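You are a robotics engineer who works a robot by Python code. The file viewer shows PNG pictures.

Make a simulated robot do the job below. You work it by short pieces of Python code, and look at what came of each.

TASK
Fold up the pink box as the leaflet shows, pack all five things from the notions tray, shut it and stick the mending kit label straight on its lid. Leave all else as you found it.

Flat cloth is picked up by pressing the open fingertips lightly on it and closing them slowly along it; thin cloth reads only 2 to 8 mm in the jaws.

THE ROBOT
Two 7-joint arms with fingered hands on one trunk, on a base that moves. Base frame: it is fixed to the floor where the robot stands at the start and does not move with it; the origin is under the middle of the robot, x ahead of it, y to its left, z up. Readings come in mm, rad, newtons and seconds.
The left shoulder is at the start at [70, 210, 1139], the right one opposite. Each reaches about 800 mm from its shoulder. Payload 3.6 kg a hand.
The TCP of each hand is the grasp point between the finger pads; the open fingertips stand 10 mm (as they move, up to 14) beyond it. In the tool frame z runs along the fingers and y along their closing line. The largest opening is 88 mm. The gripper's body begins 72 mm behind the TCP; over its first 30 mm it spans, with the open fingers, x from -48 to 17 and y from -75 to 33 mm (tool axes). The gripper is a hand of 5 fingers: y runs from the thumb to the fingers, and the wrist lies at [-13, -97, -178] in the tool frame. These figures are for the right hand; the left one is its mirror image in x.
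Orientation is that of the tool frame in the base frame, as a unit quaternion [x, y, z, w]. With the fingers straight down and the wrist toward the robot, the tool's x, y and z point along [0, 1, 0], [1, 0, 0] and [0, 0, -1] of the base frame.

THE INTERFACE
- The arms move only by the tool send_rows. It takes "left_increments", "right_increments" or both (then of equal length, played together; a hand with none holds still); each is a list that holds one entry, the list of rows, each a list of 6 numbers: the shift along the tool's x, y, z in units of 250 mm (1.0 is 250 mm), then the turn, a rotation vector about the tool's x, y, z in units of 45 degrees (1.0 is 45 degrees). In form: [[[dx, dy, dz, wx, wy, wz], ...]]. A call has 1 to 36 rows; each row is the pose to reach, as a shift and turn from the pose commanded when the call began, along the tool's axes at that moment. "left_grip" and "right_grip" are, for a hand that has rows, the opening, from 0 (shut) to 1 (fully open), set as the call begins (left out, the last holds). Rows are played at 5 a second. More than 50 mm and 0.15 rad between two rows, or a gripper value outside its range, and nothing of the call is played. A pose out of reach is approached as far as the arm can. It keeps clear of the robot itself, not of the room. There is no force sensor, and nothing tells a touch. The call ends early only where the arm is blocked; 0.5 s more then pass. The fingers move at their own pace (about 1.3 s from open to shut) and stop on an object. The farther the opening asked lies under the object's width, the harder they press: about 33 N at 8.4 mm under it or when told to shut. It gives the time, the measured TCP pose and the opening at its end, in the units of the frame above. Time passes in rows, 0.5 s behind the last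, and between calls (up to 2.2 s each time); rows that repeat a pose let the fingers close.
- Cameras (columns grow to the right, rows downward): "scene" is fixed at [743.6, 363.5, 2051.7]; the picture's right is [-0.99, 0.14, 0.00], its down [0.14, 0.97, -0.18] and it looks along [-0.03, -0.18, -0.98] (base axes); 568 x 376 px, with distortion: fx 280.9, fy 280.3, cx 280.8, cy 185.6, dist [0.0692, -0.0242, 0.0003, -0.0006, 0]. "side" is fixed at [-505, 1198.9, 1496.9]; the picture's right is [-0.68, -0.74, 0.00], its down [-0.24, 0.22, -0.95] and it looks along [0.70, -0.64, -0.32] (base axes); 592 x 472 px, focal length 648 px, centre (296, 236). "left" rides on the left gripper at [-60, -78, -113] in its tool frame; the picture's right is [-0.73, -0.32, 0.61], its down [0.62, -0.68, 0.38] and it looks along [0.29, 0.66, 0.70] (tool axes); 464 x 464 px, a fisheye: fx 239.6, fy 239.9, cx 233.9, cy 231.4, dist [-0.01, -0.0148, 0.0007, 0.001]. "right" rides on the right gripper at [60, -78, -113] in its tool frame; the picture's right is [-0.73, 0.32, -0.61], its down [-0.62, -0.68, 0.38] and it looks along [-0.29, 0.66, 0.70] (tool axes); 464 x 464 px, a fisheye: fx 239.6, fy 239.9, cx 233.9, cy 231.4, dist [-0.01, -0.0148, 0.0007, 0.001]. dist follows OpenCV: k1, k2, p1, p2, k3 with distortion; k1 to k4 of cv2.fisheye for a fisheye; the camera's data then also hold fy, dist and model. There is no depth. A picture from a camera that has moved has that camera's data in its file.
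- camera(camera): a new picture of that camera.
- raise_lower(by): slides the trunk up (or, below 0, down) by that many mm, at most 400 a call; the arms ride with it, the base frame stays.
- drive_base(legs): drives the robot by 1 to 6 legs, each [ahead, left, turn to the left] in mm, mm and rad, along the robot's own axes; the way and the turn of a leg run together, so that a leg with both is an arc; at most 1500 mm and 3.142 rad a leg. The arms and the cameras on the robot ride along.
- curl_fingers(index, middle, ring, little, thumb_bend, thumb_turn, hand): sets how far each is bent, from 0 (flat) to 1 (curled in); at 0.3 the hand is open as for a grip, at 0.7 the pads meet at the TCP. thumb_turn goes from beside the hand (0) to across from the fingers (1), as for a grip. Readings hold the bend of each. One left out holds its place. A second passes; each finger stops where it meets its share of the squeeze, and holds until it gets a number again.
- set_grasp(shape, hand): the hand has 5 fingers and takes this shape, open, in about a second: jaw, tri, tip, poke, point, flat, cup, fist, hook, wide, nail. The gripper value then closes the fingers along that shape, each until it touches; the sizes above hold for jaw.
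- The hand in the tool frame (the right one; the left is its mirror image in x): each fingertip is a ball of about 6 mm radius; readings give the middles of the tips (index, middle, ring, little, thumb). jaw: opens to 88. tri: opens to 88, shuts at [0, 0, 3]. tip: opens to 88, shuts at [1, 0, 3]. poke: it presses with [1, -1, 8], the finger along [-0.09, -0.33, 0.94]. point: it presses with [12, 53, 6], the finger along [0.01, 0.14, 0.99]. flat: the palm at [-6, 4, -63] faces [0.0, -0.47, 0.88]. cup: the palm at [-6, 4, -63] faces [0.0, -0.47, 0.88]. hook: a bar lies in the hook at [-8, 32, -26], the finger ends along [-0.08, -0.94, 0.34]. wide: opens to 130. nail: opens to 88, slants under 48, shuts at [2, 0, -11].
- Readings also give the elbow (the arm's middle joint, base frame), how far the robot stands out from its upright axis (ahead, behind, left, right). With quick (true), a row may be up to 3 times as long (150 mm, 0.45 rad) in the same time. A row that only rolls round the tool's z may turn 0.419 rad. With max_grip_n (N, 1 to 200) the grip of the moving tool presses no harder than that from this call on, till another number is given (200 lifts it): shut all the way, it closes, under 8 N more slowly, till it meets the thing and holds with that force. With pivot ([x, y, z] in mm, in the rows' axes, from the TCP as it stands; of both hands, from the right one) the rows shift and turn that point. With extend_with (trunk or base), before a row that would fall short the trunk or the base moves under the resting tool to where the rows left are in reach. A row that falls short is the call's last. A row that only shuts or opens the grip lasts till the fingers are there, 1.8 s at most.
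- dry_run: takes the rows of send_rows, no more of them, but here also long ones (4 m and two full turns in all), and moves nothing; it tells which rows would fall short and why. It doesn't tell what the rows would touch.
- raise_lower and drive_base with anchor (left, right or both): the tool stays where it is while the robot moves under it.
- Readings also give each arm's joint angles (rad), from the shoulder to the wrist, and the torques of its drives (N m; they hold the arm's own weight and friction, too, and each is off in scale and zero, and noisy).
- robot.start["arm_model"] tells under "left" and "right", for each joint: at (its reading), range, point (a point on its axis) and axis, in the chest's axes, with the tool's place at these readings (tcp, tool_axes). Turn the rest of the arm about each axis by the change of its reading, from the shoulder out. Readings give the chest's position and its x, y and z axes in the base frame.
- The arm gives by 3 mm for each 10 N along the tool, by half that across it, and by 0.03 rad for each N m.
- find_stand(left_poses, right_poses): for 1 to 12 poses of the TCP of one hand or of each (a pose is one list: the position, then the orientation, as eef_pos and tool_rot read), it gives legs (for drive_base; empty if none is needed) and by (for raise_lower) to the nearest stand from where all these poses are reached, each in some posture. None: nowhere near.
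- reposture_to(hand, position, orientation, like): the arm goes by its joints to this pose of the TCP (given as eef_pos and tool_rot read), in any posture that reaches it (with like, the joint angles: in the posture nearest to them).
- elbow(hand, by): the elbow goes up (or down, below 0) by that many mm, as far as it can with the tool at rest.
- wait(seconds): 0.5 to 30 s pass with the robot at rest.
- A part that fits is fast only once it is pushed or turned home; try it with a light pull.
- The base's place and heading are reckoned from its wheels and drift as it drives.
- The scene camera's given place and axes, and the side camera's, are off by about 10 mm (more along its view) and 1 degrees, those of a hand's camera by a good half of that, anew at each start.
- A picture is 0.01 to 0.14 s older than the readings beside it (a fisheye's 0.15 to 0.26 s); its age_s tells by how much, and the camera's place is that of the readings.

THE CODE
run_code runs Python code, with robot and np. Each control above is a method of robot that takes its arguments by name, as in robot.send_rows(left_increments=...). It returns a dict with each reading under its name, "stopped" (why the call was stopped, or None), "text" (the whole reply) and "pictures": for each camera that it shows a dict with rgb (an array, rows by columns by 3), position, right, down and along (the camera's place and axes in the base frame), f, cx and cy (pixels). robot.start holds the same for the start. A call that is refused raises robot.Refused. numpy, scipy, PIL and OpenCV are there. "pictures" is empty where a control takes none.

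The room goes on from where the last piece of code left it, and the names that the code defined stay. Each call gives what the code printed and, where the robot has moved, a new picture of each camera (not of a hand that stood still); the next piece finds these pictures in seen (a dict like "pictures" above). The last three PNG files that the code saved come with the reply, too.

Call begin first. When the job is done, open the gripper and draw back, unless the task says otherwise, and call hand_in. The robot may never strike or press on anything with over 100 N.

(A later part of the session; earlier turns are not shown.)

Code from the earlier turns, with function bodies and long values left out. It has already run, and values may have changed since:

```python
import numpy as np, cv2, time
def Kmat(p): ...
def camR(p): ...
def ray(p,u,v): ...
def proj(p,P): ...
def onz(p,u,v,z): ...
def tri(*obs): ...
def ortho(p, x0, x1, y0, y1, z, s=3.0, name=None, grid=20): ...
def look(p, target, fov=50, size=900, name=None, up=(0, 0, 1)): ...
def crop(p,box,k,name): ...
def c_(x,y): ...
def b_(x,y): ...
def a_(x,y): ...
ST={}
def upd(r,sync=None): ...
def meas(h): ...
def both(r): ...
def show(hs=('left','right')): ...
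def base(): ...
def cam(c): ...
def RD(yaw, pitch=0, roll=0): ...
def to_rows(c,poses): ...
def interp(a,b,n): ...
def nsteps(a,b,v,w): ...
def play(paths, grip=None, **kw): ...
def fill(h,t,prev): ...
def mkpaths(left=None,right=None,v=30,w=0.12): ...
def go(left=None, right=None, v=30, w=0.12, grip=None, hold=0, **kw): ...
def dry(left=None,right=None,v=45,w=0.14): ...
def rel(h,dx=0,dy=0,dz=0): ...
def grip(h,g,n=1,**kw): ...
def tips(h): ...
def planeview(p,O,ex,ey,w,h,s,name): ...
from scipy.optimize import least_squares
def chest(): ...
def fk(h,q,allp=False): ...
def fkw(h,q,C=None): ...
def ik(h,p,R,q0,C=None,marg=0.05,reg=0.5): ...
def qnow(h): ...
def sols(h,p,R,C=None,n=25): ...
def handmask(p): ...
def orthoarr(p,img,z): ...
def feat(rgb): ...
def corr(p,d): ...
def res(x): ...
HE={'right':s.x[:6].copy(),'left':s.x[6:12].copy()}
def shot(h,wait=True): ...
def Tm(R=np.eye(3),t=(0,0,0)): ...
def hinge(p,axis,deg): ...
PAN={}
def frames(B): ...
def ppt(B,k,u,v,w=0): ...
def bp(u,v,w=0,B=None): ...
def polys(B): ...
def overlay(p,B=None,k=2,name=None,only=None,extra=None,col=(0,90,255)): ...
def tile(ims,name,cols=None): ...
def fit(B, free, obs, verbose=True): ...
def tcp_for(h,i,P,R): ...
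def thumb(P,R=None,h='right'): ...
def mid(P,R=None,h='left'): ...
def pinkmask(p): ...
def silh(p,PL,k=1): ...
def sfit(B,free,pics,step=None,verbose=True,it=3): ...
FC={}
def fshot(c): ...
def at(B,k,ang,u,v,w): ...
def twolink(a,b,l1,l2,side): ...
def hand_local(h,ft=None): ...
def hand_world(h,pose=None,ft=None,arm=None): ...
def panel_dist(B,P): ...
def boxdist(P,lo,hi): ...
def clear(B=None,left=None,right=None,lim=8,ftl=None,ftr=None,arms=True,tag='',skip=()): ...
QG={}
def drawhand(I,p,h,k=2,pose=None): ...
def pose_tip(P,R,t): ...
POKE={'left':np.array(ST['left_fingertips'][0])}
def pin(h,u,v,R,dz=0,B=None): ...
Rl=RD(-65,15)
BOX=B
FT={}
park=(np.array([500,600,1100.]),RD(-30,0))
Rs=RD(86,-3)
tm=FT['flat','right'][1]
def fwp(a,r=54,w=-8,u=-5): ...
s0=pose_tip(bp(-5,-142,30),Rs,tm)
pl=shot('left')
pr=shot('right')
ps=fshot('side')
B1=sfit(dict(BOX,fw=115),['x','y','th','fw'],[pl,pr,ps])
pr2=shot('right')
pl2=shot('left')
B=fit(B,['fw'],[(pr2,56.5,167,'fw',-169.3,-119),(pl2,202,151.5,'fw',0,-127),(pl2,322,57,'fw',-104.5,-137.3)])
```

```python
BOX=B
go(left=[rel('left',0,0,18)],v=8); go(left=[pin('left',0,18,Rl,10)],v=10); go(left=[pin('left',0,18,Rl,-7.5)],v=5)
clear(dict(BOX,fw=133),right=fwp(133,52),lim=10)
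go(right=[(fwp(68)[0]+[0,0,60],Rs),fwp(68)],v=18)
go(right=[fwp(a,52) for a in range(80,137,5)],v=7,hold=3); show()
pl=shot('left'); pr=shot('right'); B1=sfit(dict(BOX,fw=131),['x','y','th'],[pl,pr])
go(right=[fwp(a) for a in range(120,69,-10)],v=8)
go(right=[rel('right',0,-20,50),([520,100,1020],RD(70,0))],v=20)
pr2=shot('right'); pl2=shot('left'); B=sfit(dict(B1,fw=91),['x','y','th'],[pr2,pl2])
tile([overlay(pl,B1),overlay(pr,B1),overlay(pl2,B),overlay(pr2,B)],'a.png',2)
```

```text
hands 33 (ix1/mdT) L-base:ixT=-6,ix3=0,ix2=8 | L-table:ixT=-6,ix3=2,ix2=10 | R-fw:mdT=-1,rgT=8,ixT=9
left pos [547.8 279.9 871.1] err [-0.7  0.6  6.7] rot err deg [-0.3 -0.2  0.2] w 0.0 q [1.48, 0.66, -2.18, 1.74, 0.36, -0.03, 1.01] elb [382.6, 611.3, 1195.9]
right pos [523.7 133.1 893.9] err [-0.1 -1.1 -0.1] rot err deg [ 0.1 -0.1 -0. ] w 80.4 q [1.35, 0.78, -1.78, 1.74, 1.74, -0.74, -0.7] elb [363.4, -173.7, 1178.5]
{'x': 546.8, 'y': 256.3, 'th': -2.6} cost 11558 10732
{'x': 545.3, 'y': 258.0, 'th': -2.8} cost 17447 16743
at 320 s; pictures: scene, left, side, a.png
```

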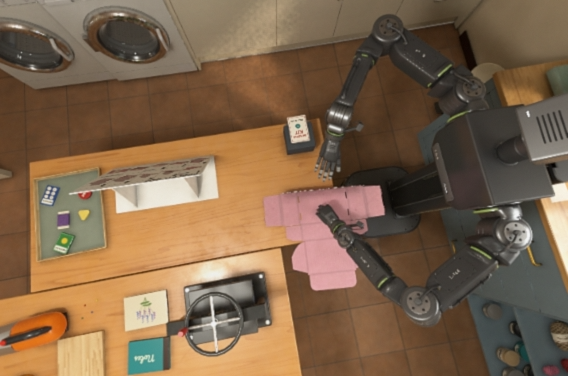

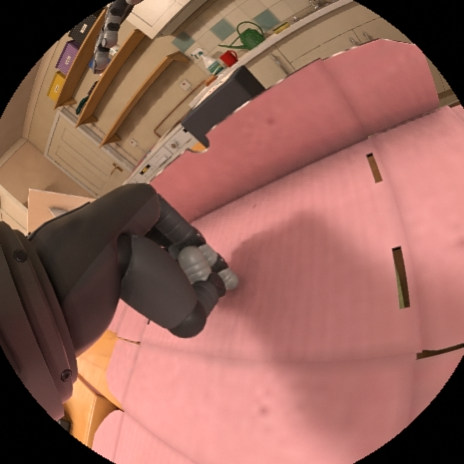

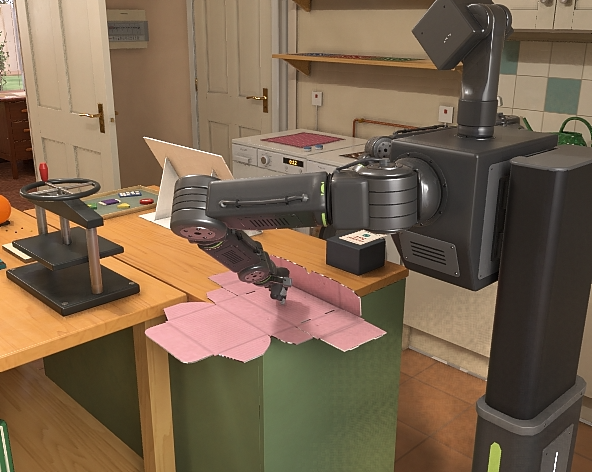

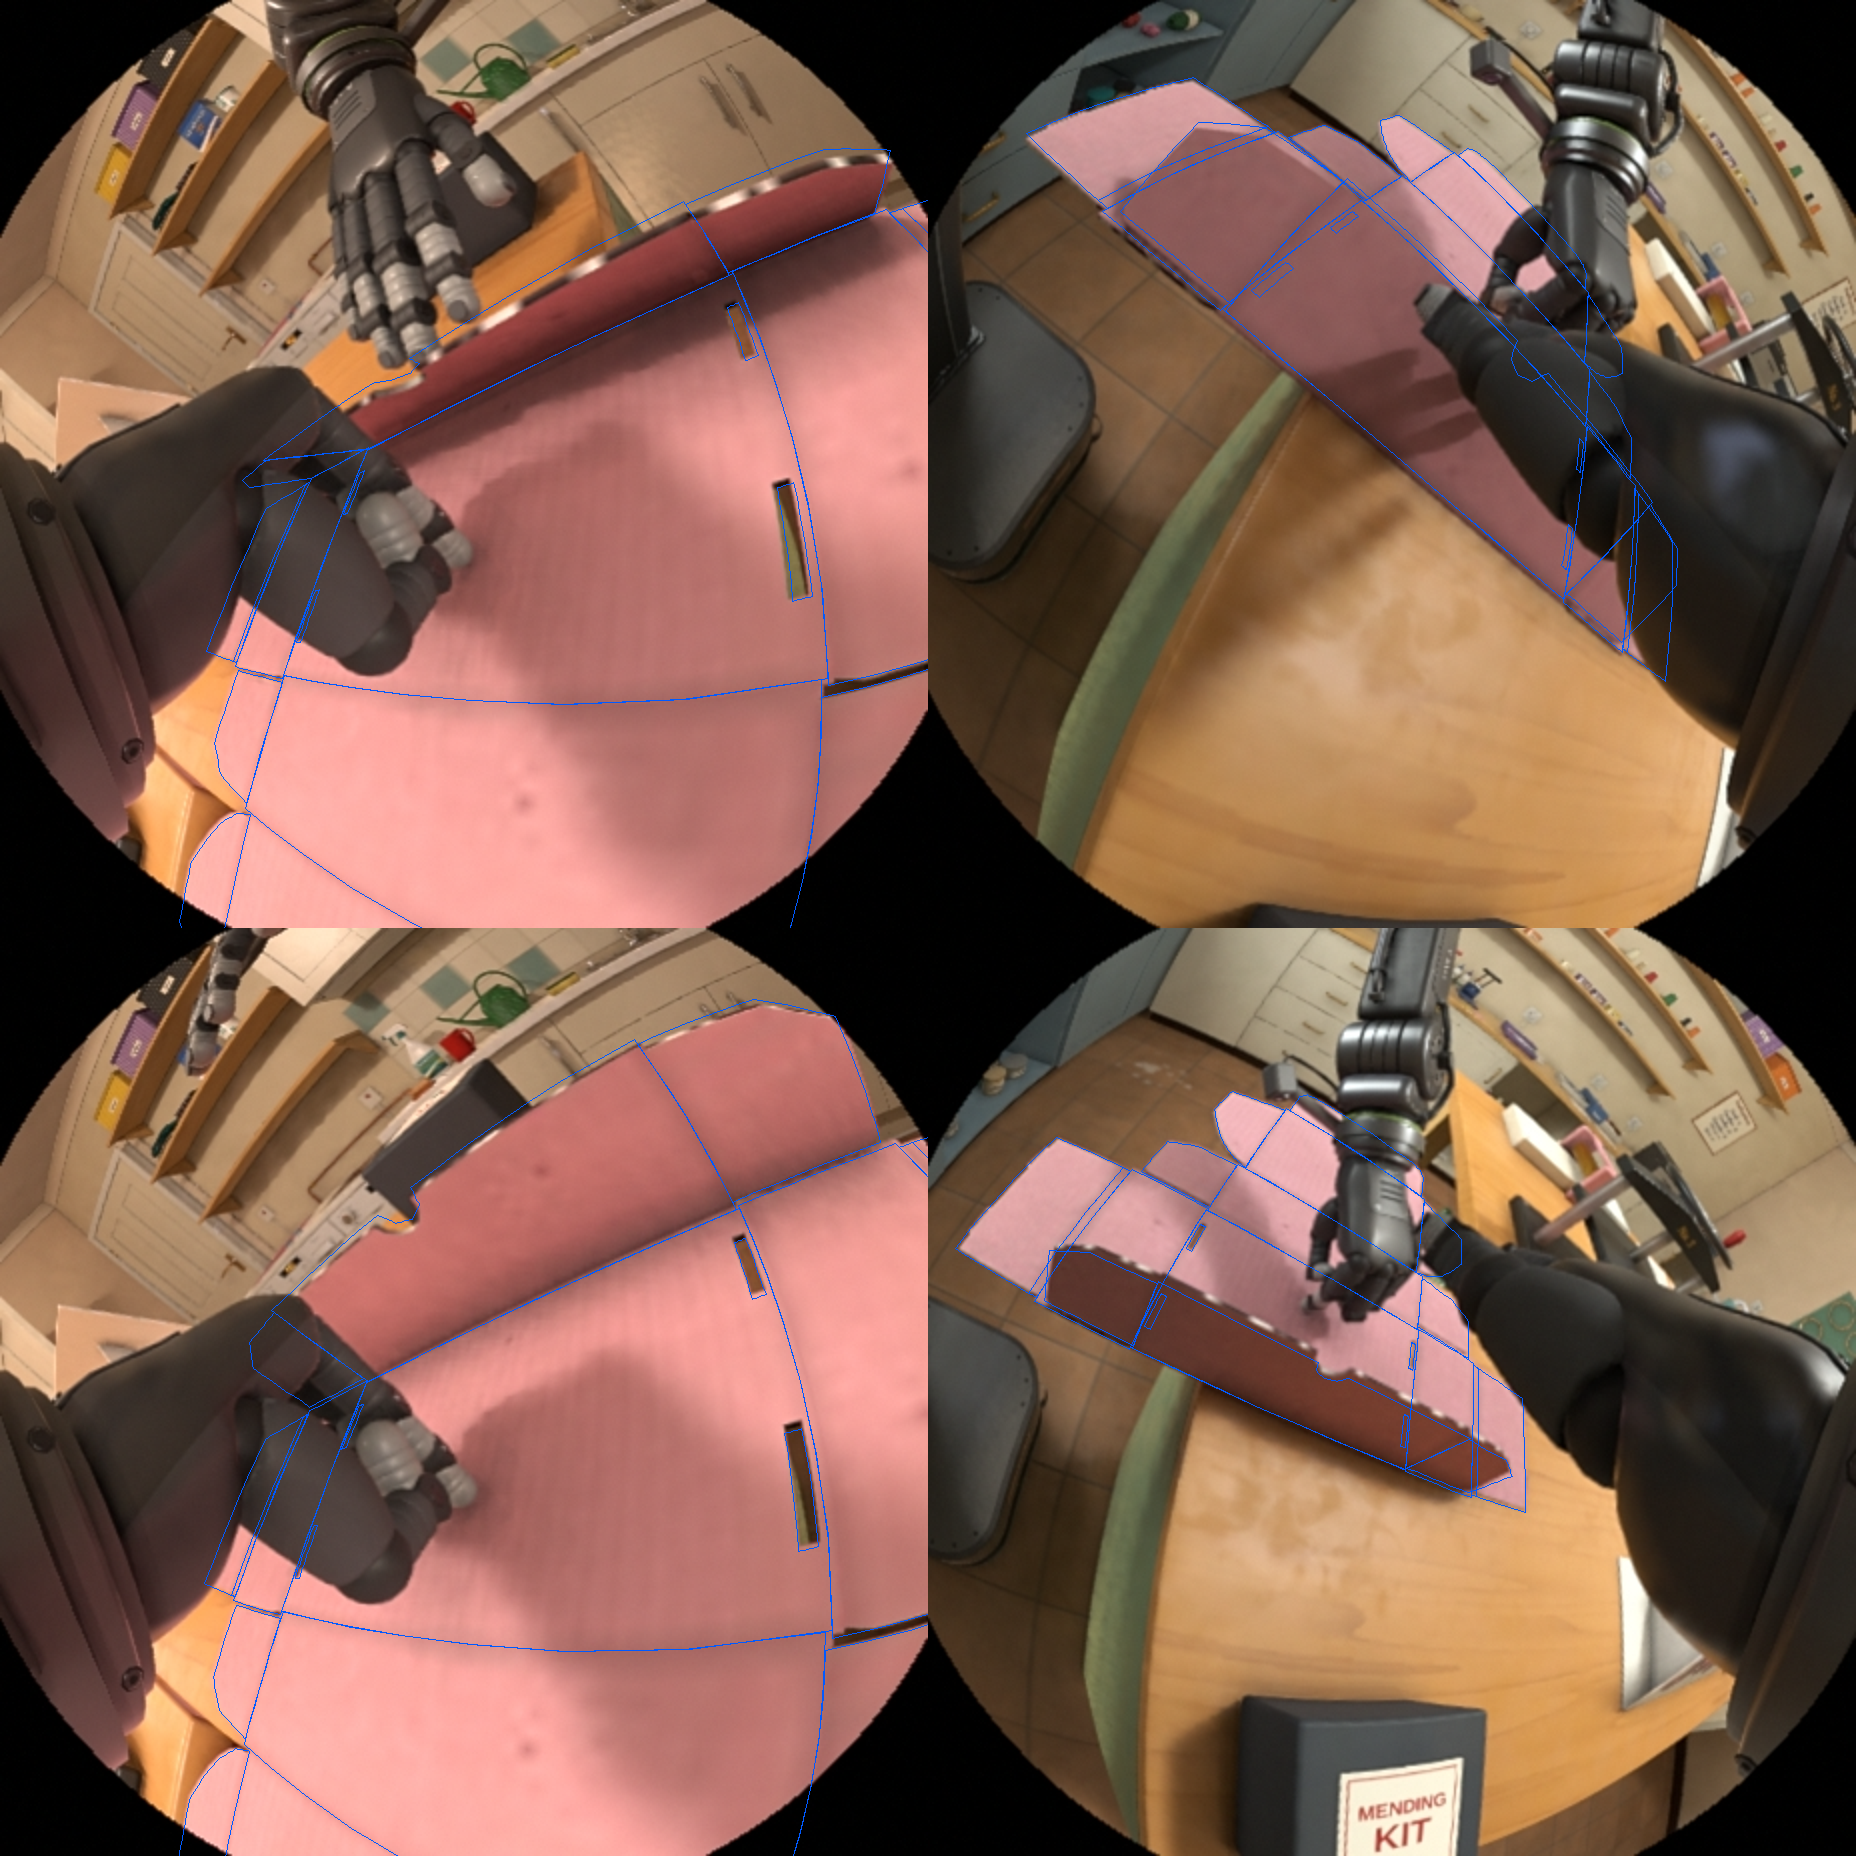

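```python
BOX=dict(B,fw=92.5)
Rr_=RD(68,12)
sched=[(-4,185,0,-50,48),(8,180,6,-52,46),(20,160,12,-56,42),(40,120,10,-64,36),(60,85,5,-72,26),(80,60,0,-78,15),(100,55,0,-80,6),(118,53,-3,-80,0),(136,52,-15,-80,-3)]
def bwp(a,s,l,yaw,pitch,u=-5,B=None):
    b=dict(B or BOX,bw=a,lid=l); k='lid' if s>70 else 'bw'
    return pose_tip(ppt(b,k,u,68+s,-8),RD(yaw,pitch),FT['flat','left'][1]),b
for sc in sched:
    P,b=bwp(*sc); QG['left']=ik('left',P[0],P[1],QG.get('left',qnow('left')),reg=2.)[0]
    clear(b,left=P,right=pin('right',5,-6,Rr_),ftl=FT['flat','left'],ftr=FT['poke','right'],tag=sc[0],skip=('base',),lim=10); print('   q',QG['left'].round(2).tolist())
QG.clear()
```

```text
-4 hands 235 (ixT/ix1) L-lid:mdT=0,ix2=1,md3=1 | L-tuck:ix1=1,ix2=1,rg2=2 | R-fw:th1=4,th0=5 | R-table:ixT=6
   q [0.71, 0.9, -1.86, 0.9, 0.77, 1.2, 0.41]
8 hands 222 (ixT/ix1) L-lid:mdT=0,ixT=2,ix3=2 | L-tuck:ix2=7,ix1=7,md2=8 | R-fw:th1=4,th0=5 | R-table:ixT=6
   q [0.84, 1.09, -1.88, 1.21, 0.69, 1.04, 0.42]
20 hands 192 (ixT/ix1) L-lid:ixT=0,mdT=0,ix3=2 | R-fw:th1=4,th0=5 | R-table:ixT=6
   q [0.99, 1.2, -1.9, 1.45, 0.56, 0.85, 0.51]
40 hands 143 (mdT/md1) L-lid:ixT=0,mdT=0,ix3=5 | R-fw:th1=4,th0=5 | R-table:ixT=6
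   q [1.19, 1.19, -2.0, 1.58, 0.35, 0.7, 0.69]
60 hands 100 (mdT/ix1) L-bw:mdT=10 | L-lid:mdT=0,ixT=2,ix3=7 | R-fw:th1=4,th0=5 | R-table:ixT=6
   q [1.45, 1.09, -2.21, 1.64, 0.13, 0.58, 0.93]
80 hands 68 (mdT/ix1) L-bw:mdT=0,ixT=3 | L-lid:mdT=6,ixT=6 | R-fw:th1=4,th0=5 | R-table:ixT=6
   q [1.68, 0.93, -2.44, 1.68, 0.0, 0.49, 1.12]
100 hands 48 (mdT/ix1) L-bw:mdT=0,ixT=5 | R-fw:th1=4,th0=5 | R-table:ixT=6
   q [1.81, 0.82, -2.52, 1.74, -0.25, 0.41, 1.45]
118 hands 32 (mdT/ix1) L-bw:mdT=0,ixT=5 | R-fw:th1=4,th0=5 | R-table:ixT=6
   q [1.85, 0.75, -2.52, 1.79, -0.54, 0.36, 1.81]
136 hands 18 (mdT/ix1) L-bw:mdT=0,ixT=6 | R-fw:th1=4,th0=5 | R-bw:md1=1,ix1=4 | R-lid:ix0=-8,md0=-7,md1=-1 | R-table:ixT=6
   q [1.85, 0.69, -2.52, 1.79, -0.69, 0.33, 2.0]
at 320 s; pictures: none, as the robot has not moved
```

```python
upd(robot.set_grasp(shape='poke',hand='right')); upd(robot.wait(seconds=0.5)); print(ST['right_fingertips'])
go(left=[rel('left',0,0,25)],v=8)
go(left=[rel('left',0,60,80),([480,560,1000],RD(-50,30))],v=25)
upd(robot.set_grasp(shape='flat',hand='left'))
POKE['right']=np.array(ST['right_fingertips'][0])
go(right=[pin('right',5,2,Rr_,120),pin('right',5,2,Rr_,10)],v=18)
go(right=[pin('right',5,0,Rr_,-8)],v=5); show(['right'])
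P,b=bwp(*sched[0]); Rl0=P[1]; tl=FT['flat','left'][1]
wps=[pose_tip([425,650,950],Rl0,tl),pose_tip([425,650,838],Rl0,tl),(P[0]-[0,0,4],Rl0)]
for w_ in wps: clear(BOX,left=w_,skip=('base',),lim=15)
dry(left=wps)
```

```text
[[2.0, 1.6, 2.5], [-7.7, -2.2, -40.2], [-21.0, -6.3, -46.9], [-31.1, -7.1, -51.5], [4.9, -2.6, -34.1]]
right pos [549.1 256.7 870. ] err [-2.3  1.6  6.9] rot err deg [ 0.5 -0.1  0.1] w 0.0 q [1.21, 0.55, -1.77, 1.65, 1.19, -0.36, 0.03] elb [388.3, -115.1, 1130.5]
 hands 388 (mdT/ix1) R-fw:palm=8,th1=10,th0=11 | R-table:ixT=-6,ix3=1,ix2=8
 hands 389 (mdT/ix1) left IK err 20 q [-0.1, 1.01, -0.61, 0.81, 0.01, 1.36, 0.68] | R-fw:palm=8,th1=10,th0=11 | R-table:ixT=-6,ix3=1,ix2=8
 hands 227 (ixT/ix2) R-fw:palm=8,th1=10,th0=11 | R-table:ixT=-6,ix3=1,ix2=8
left hand would fall short: row 7, 8, 9 (row 7: joint 6 at its end (1 is at the shoulder); short by 22.0 mm and 0.0 rad; another posture of the arm reaches the last pose; with extend_with the robot looks for a place from which the rows are in reach)
left fingertips at the last pose, as now bent (base frame): [[532.0, 504.0, 830.0], [552.0, 510.0, 838.0], [561.0, 528.0, 835.0], [563.0, 555.0, 829.0], [490.0, 518.0, 823.0]]
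at 334 s; pictures: scene, right, left, side
```

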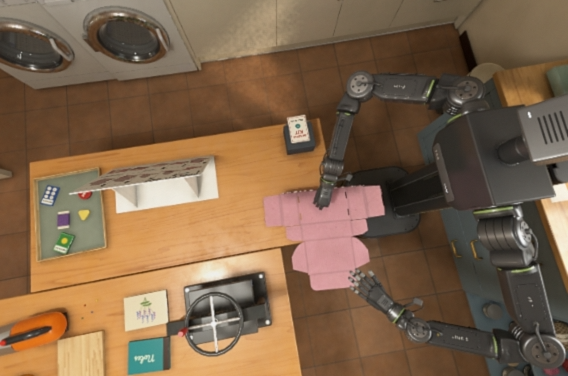

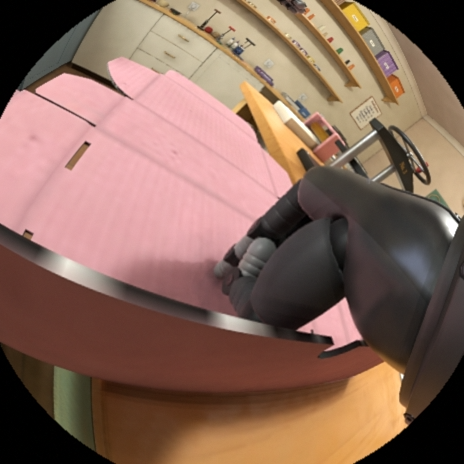

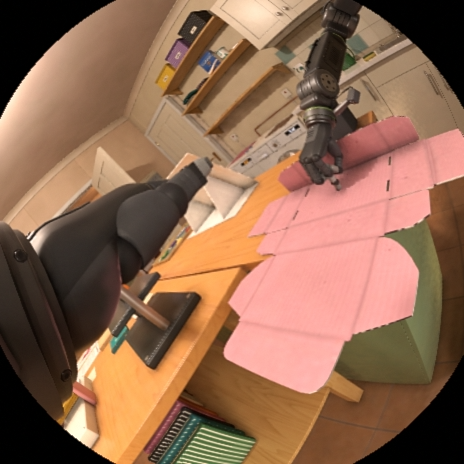

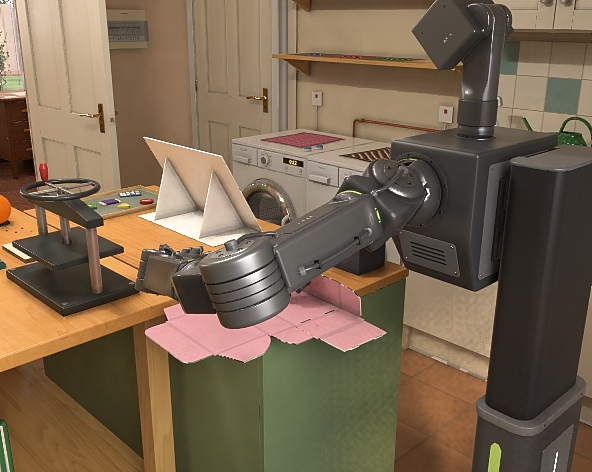

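```python
Ro=RD(-42,38)
wps=[pose_tip([440,605,950],Ro,tl),pose_tip([440,605,836],Ro,tl),pose_tip([490,560,836],RD(-46,44),tl),(P[0]-[0,0,4],Rl0)]
for w_ in wps: clear(BOX,left=w_,skip=('base','fw'),lim=15)
for w_ in interp(wps[0],wps[1],5): clear(BOX,left=w_,skip=('base','fw'),lim=15,arms=False)
d=dry(left=wps)
if 'every row' in d['text']:
    go(left=wps,v=18); show()
```

```text
hands 341 (ixT/ix1) R-table:ixT=-6,ix3=1,ix2=8
 hands 342 (mdT/ix2) R-table:ixT=-6,ix3=1,ix2=8
 hands 286 (mdT/ix2) R-table:ixT=-6,ix3=1,ix2=8
 hands 227 (ixT/ix2) R-table:ixT=-6,ix3=1,ix2=8
 hands 338 (mdT/ix1) R-table:ixT=-6,ix3=1,ix2=8
 hands 337 (mdT/ix1) R-table:ixT=-6,ix3=1,ix2=8
 hands 338 (mdT/ix1) R-table:ixT=-6,ix3=1,ix2=8
 hands 339 (mdT/ix1) R-table:ixT=-6,ix3=1,ix2=8
 hands 342 (mdT/ix2) R-table:ixT=-6,ix3=1,ix2=8
every row is in reach
left fingertips at the last pose, as now bent (base frame): [[532.0, 504.0, 830.0], [552.0, 510.0, 838.0], [561.0, 528.0, 835.0], [563.0, 555.0, 829.0], [490.0, 518.0, 823.0]]
left pos [512.4 541.  761.1] err [-2.9  0.6 -0.4] rot err deg [ 0.2 -0.   0.3] w 0.0 q [0.78, 0.88, -2.03, 0.9, 0.9, 1.24, 0.36] elb [267.2, 663.8, 1066.6]
right pos [549.3 256.7 870.2] err [-2.1  1.6  7.1] rot err deg [ 0.5 -0.1  0.1] w 0.0 q [1.23, 0.55, -1.78, 1.66, 1.18, -0.36, 0.05] elb [391.5, -114.5, 1132.8]
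at 340 s; pictures: scene, left, side
```

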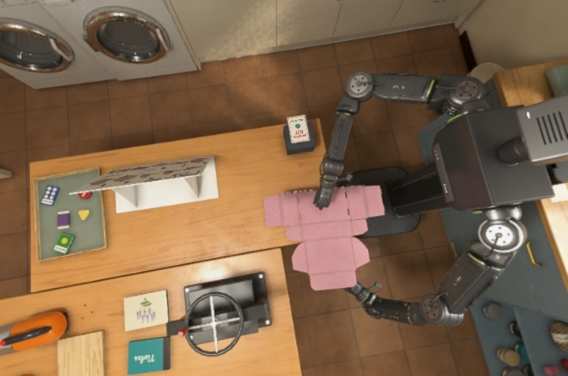

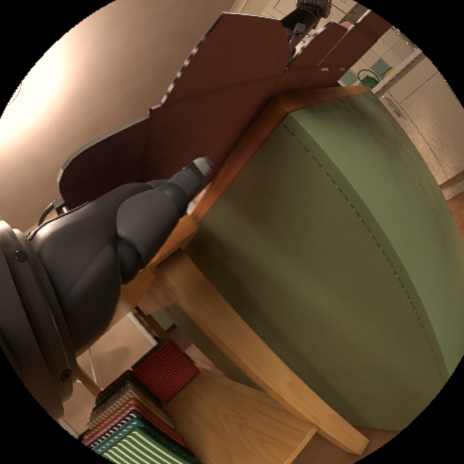

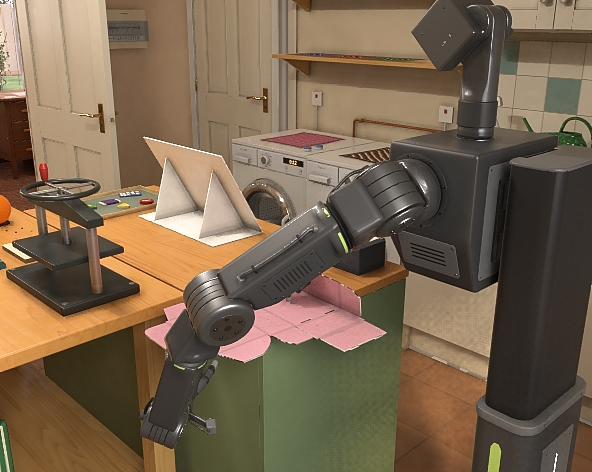

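```python
def lerp_sched(S,a):
    S=np.array(S,float); return tuple([a]+[np.interp(a,S[:,0],S[:,i]) for i in range(1,S.shape[1])])
wps=[bwp(*lerp_sched(sched,a))[0] for a in range(0,81,4)]
dry(left=wps)
go(left=wps,v=14); show()
pl=shot('left'); pr=shot('right'); ps=fshot('side'); pc=fshot('scene'); B1=sfit(dict(BOX,bw=80),['x','y','th','bw','lid'],[pl,pr,ps])
tile([overlay(pl,B1),overlay(pr,B1)],'a.png',2)
```

```text
every row is in reach
left fingertips at the last pose, as now bent (base frame): [[523.0, 351.0, 918.0], [544.0, 345.0, 921.0], [560.0, 356.0, 922.0], [574.0, 379.0, 927.0], [492.0, 381.0, 932.0]]
left pos [518.4 424.9 883.1] err [-0.4  2.7  0.9] rot err deg [-0.5 -0.2  0.2] w 0.0 q [1.56, 0.99, -2.27, 1.67, -0.2, 0.5, 1.27] elb [316.6, 686.5, 1219.5]
right pos [549.5 256.6 870.2] err [-1.9  1.5  7.1] rot err deg [ 0.5 -0.1 -0. ] w 0.0 q [1.22, 0.54, -1.79, 1.64, 1.19, -0.34, 0.04] elb [390.1, -113.4, 1133.2]
{'x': 546.8, 'y': 273.0, 'th': 0.2, 'bw': 98.0, 'lid': -11.6} cost 45049 36863
at 347 s; pictures: scene, left, side, a.png
```

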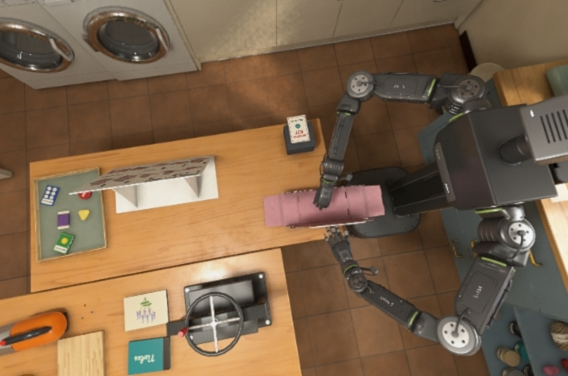

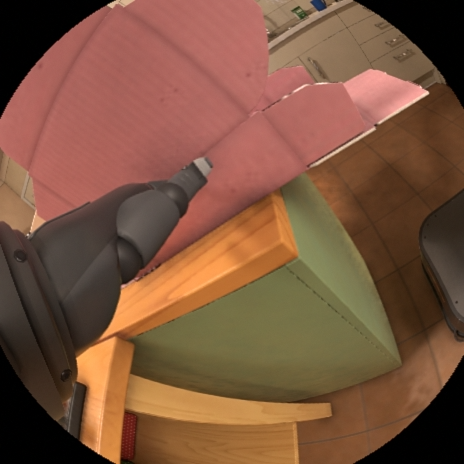

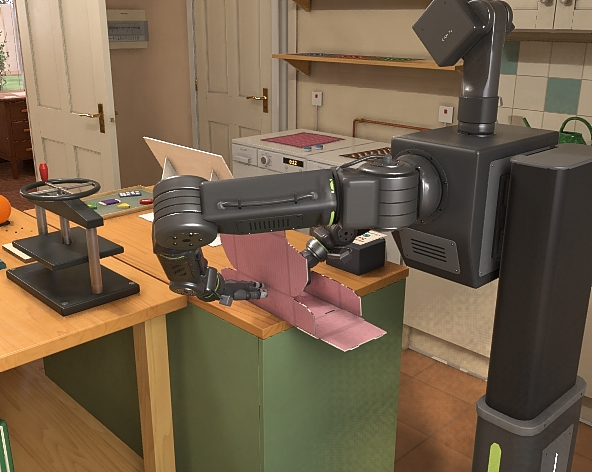

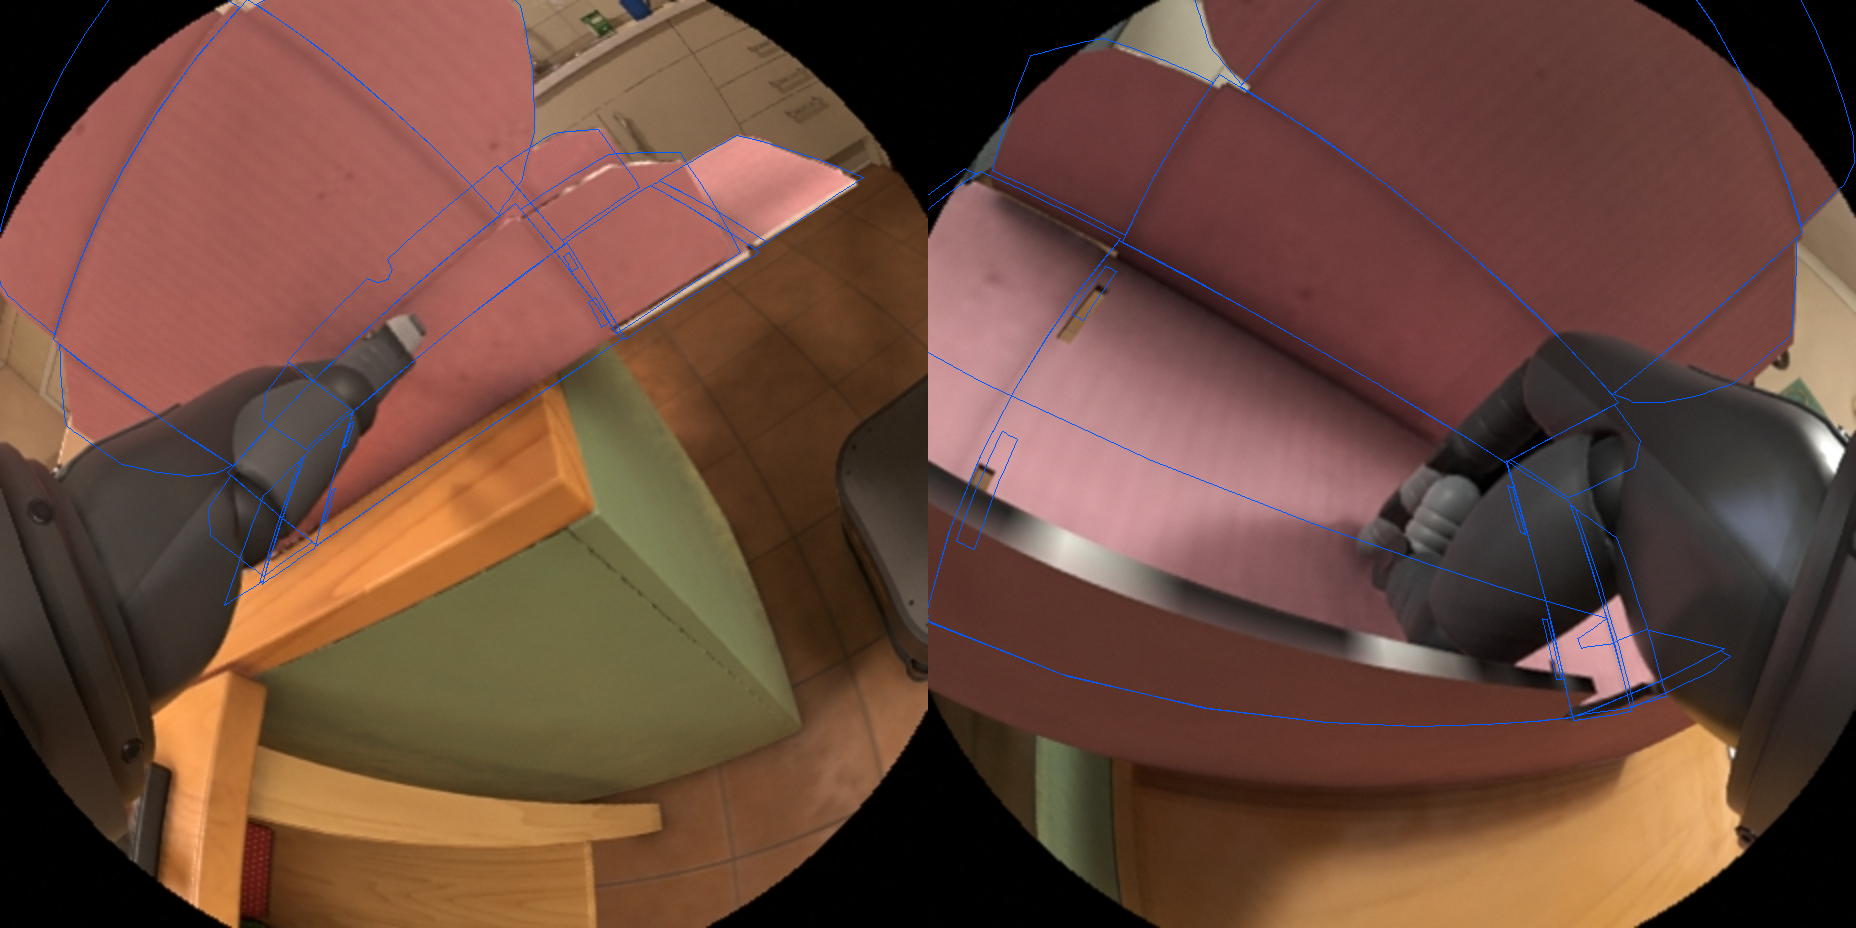

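```python
wps=[bwp(*lerp_sched(sched,a))[0] for a in range(84,137,4)]
d=dry(left=wps)
go(left=wps,v=7,hold=2); show()
pl=shot('left'); pr=shot('right'); ps=fshot('side'); B1=dict(BOX,bw=134,lid=-15)
go(left=[bwp(*lerp_sched(sched,a))[0] for a in range(130,79,-10)],v=8)
go(left=[rel('left',-30,70,40)],v=20)
pl2=shot('left'); pr2=shot('right'); B=dict(BOX,bw=92)
tile([overlay(pl,B1),overlay(pr,B1),overlay(pl2,B),overlay(pr2,B)],'a.png',2)
```

```text
every row is in reach
left fingertips at the last pose, as now bent (base frame): [[521.0, 302.0, 906.0], [542.0, 291.0, 908.0], [558.0, 304.0, 909.0], [574.0, 325.0, 919.0], [492.0, 327.0, 930.0]]
left pos [518.5 380.8 900.4] err [0.8 0.  7. ] rot err deg [-3.  -1.6 -0. ] w 0.0 q [1.75, 0.79, -2.38, 1.8, -0.84, 0.37, 2.06] elb [357.2, 644.6, 1265.1]
right pos [549.6 256.6 869.9] err [-1.8  1.5  6.8] rot err deg [ 0.9 -0.  -0.1] w 0.0 q [1.22, 0.54, -1.8, 1.62, 1.2, -0.32, 0.03] elb [391.9, -110.5, 1141.1]
at 357 s; pictures: scene, left, side, a.png
```

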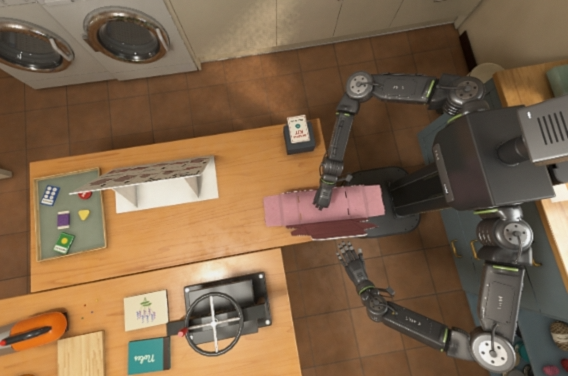

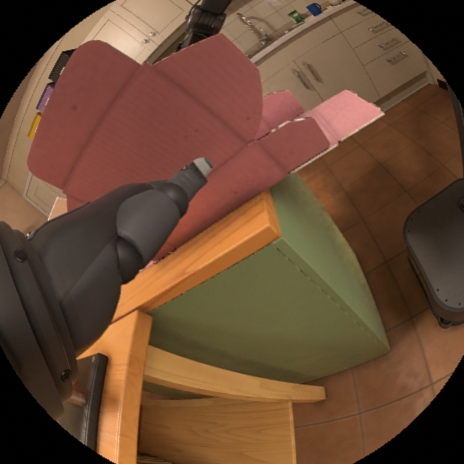

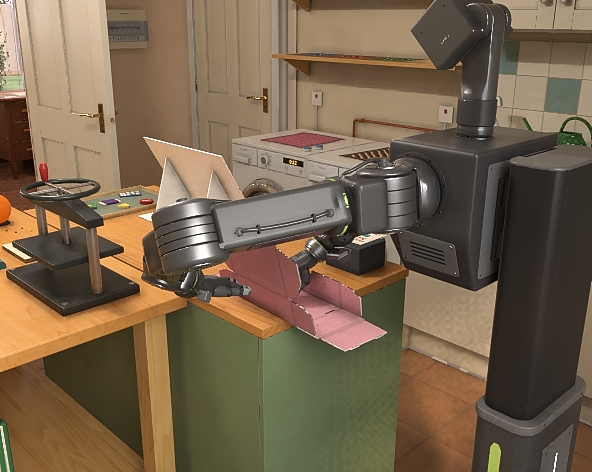

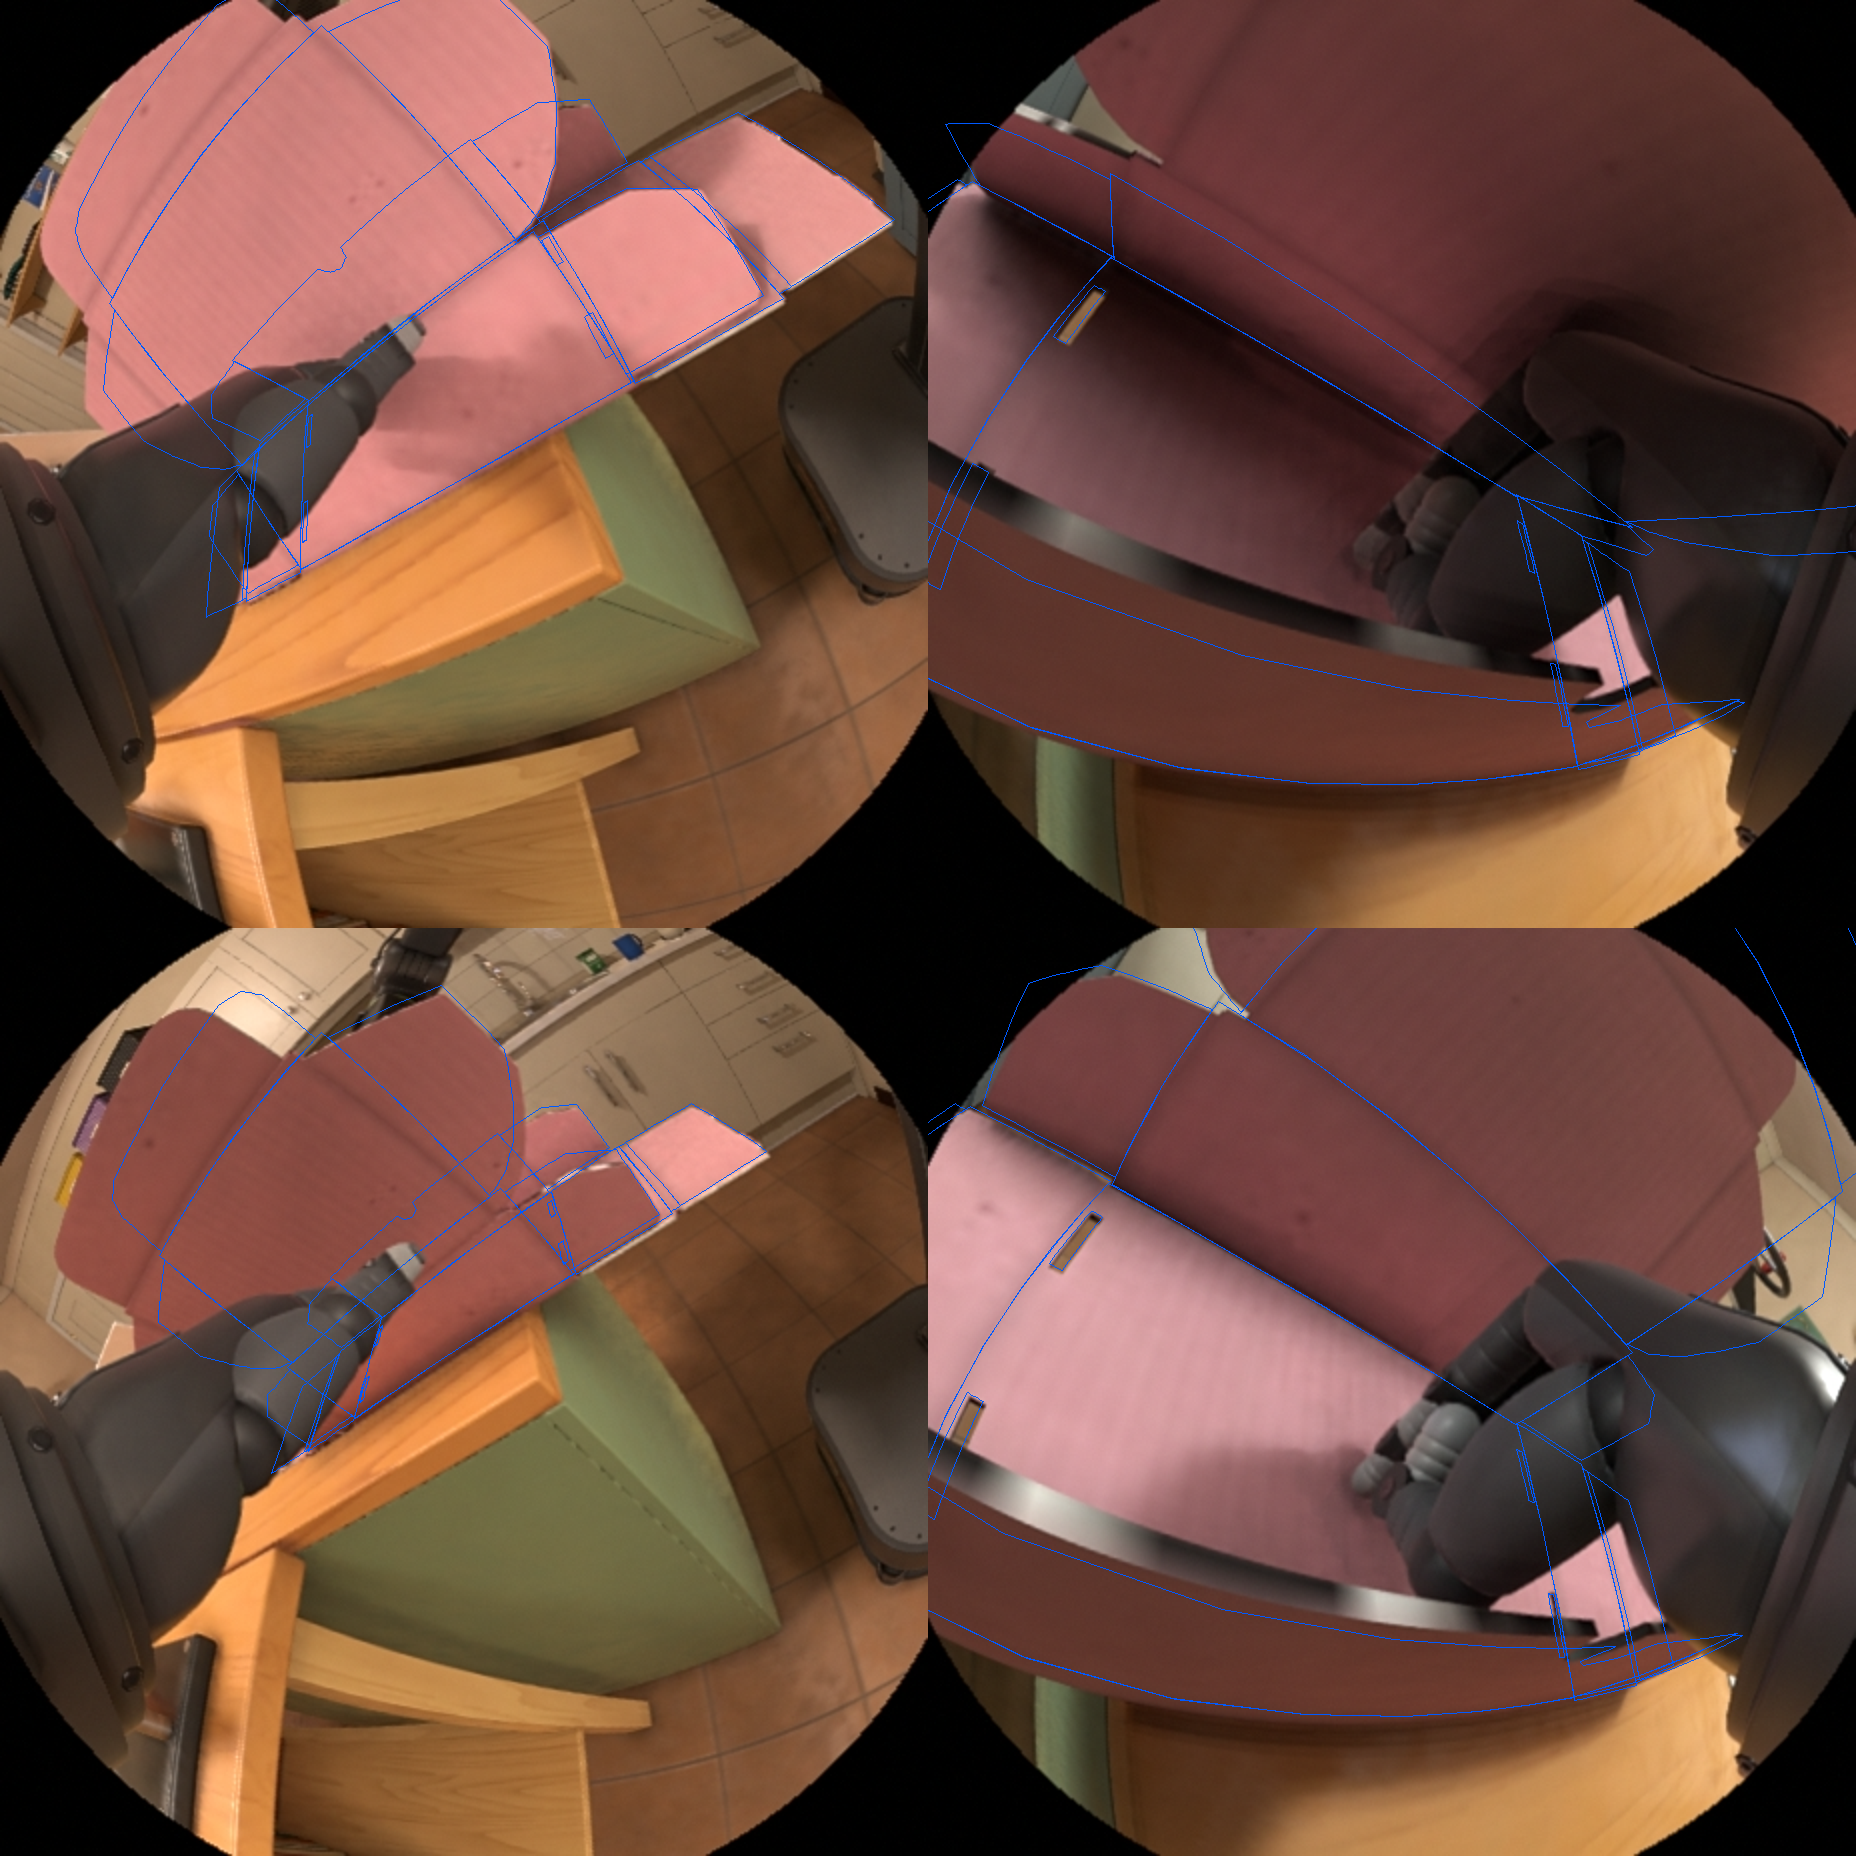

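```python
lib8 = r'''
from matplotlib.path import Path as MPath
''' if False else ''
lib8 += r'''
def inpoly(poly,Q):
    poly=np.array(poly,float); x,y=Q[:,0],Q[:,1]; c=np.zeros(len(Q),bool)
    for i in range(len(poly)):
        a,b=poly[i],poly[i-1]
        if a[1]!=b[1]: c^=((a[1]>y)!=(b[1]>y))&(x<(b[0]-a[0])*(y-a[1])/(b[1]-a[1])+a[0])
    return c
def edge_samples(B):
    S=[]
    def isfold(k,a,b):
        for n in PAN:
            if PAN[n][0] is None: continue
            if n==k or PAN[n][0]==k:
                p,ax=PAN[n][1],PAN[n][2]; j=1 if ax[0] else 0
                if abs(a[j]-p[j])<.3 and abs(b[j]-p[j])<.3: return n
    for k in PAN:
        P=np.array(PAN[k][3],float)
        for i in range(len(P)):
            a,b=P[i],P[(i+1)%len(P)]; f=isfold(k,a,b)
            if f and (f!=k or abs(B.get(f,0))<25): continue
            L=np.linalg.norm(b-a); n=max(1,int(L/7))
            for t in (np.arange(n)+.5)/n: S.append((k,a+(b-a)*t,(b-a)/L,0.5 if f else 1.))
    for a in (-1,1):
        for b in (-1,1):
            for d in (-9,0,9):
                for c in (-1,1): S.append(('base',np.array([a*101.5+c*2.2,b*36.4+d]),np.array([0,1.]),.5))
            for d in (-1,1): S.append(('base',np.array([a*101.5,b*36.4+d*14]),np.array([1.,0]),1.5))
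    return S
def efit(B,free,pics,ranges=(14,9,6,4,3),verbose=True,prior=0.02):
    B=dict(B); x0=np.array([B.get(k,0) for k in free],float); x=x0.copy(); S=edge_samples(B)
    ks=[s[0] for s in S]; L=np.array([[*s[1],-0.6,1] for s in S]); Tn=np.array([[*s[2],0,0] for s in S]); wt=np.array([s[3] for s in S])
    names=list(PAN); idx=np.array([names.index(k) for k in ks])
    def pts(x):
        b=dict(B); b.update(zip(free,x)); F=frames(b); M=np.array([F[k] for k in names])[idx]
        return np.einsum('nij,nj->ni',M,L)[:,:3],np.einsum('nij,nj->ni',M,Tn)[:,:3],F
    IM=[cv2.GaussianBlur(np.log(p['rgb'].astype(np.float32)+25),(0,0),0.7) for p in pics]
    for rg in ranges:
        P,T,F=pts(x); C=[]
        for p,im in zip(pics,IM):
            o=np.array(p['position']); vis=np.ones(len(P),bool); D=P-o; dist=np.linalg.norm(D,axis=1); D=D/dist[:,None]
            for k,M in F.items():
                ol=(o-M[:3,3])@M[:3,:3]; dl=D@M[:3,:3]; t=-ol[2]/np.where(abs(dl[:,2])<1e-6,1e-6,dl[:,2]); hit=(t>0)&(t<dist-5)&(np.array(ks)!=k)
                vis&=~(hit&inpoly(PAN[k][3],ol[:2]+t[:,None]*dl[:,:2]))
            for (n,Q,r) in p.get('occ',[]):
                for q,rr in zip(Q,r):
                    v=q-o
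                    if np.linalg.norm(v)<rr+3: continue
                    t=D@v; vis&=~((t>0)&(t<dist+rr)&(np.linalg.norm(v-t[:,None]*D,axis=1)<rr+2.5))
            uv=proj(p,P); tn=proj(p,P+T*.5)-uv; tn/=np.linalg.norm(tn,axis=1)[:,None]+1e-9; nn=np.c_[-tn[:,1],tn[:,0]]
            H,W=im.shape[:2]; vis&=(uv[:,0]>4)&(uv[:,0]<W-5)&(uv[:,1]>4)&(uv[:,1]<H-5)&(D@p['along']>0.2)
            if p.get('model')=='fisheye': vis&=np.hypot(uv[:,0]-233.9,uv[:,1]-231.4)<250
            I=np.where(vis)[0]
            if not len(I): continue
            r2=rg if p.get('model')=='fisheye' else max(2,rg*.5); ss=np.arange(-r2-1,r2+1.01,.5); prof=0
            for dt in (-1.5,0,1.5):
                G=(uv[I,None]+ss[None,:,None]*nn[I,None]+dt*tn[I,None]).astype(np.float32); prof=prof+cv2.remap(im,G[...,0],G[...,1],cv2.INTER_LINEAR,borderMode=cv2.BORDER_REPLICATE)/3
            g=np.linalg.norm(prof[:,4:]-prof[:,:-4],axis=2); s2=ss[2:-2]; sc=np.minimum(g,.35+.2*g)*np.exp(-.5*(s2/(r2*.9))**2); j=sc.argmax(1); gm=g[np.arange(len(I)),j]; ok=gm>0.07
            C.append((p,I[ok],uv[I[ok]]+s2[j[ok],None]*nn[I[ok]],nn[I[ok]]))
        def f(x):
            P=pts(x)[0]; return np.concatenate([np.sum((proj(p,P[I])-m)*n,1)*wt[I] for p,I,m,n in C]+[prior*(x-x0)])
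        s=least_squares(f,x,loss='cauchy',f_scale=max(1.,rg/4),max_nfev=15); x=s.x
    B.update({k:round(float(v),1) for k,v in zip(free,x)})
    if verbose: print({k:B[k] for k in free},'n',len(s.fun),'med',round(float(np.median(abs(s.fun))),2))
    return B
def occ(): return [hand_world(h,meas(h),None,ST[h+'_elbow']) for h in ('left','right')]
def shot(h,wait=True):
    if wait: upd(robot.wait(seconds=0.5))
    p=corr(dict(cam(h)),HE[h]); p['hand']=h; p['tool']=meas(h); p['occ']=occ(); return p
def fshot(c):
    p=corr(dict(cam(c)),FC[c]); p['wt']=3; p['occ']=occ(); return p
'''
open('lib8.py','w').write(lib8); exec(lib8)
go(left=[([430,520,1020],RD(-40,10))],v=25)
pl=shot('left'); pr=shot('right',False); ps=fshot('side'); pc=fshot('scene')
B=efit(dict(BOX,bw=85,lid=-8),['x','y','th','fw','bw','lid','tuck','sN'],[pl,pr,ps])
tile([overlay(pl,B),overlay(pr,B),overlay(ps,B,3).crop((450,500,1380,1150))],'a.png',2)
```

```text
{'x': 543.5, 'y': 257.4, 'th': -2.7, 'fw': 94.5, 'bw': 73.8, 'lid': 2.3, 'tuck': -3.2, 'sN': -0.9} n 640 med 0.5
at 359 s; pictures: scene, left, side, a.png
```

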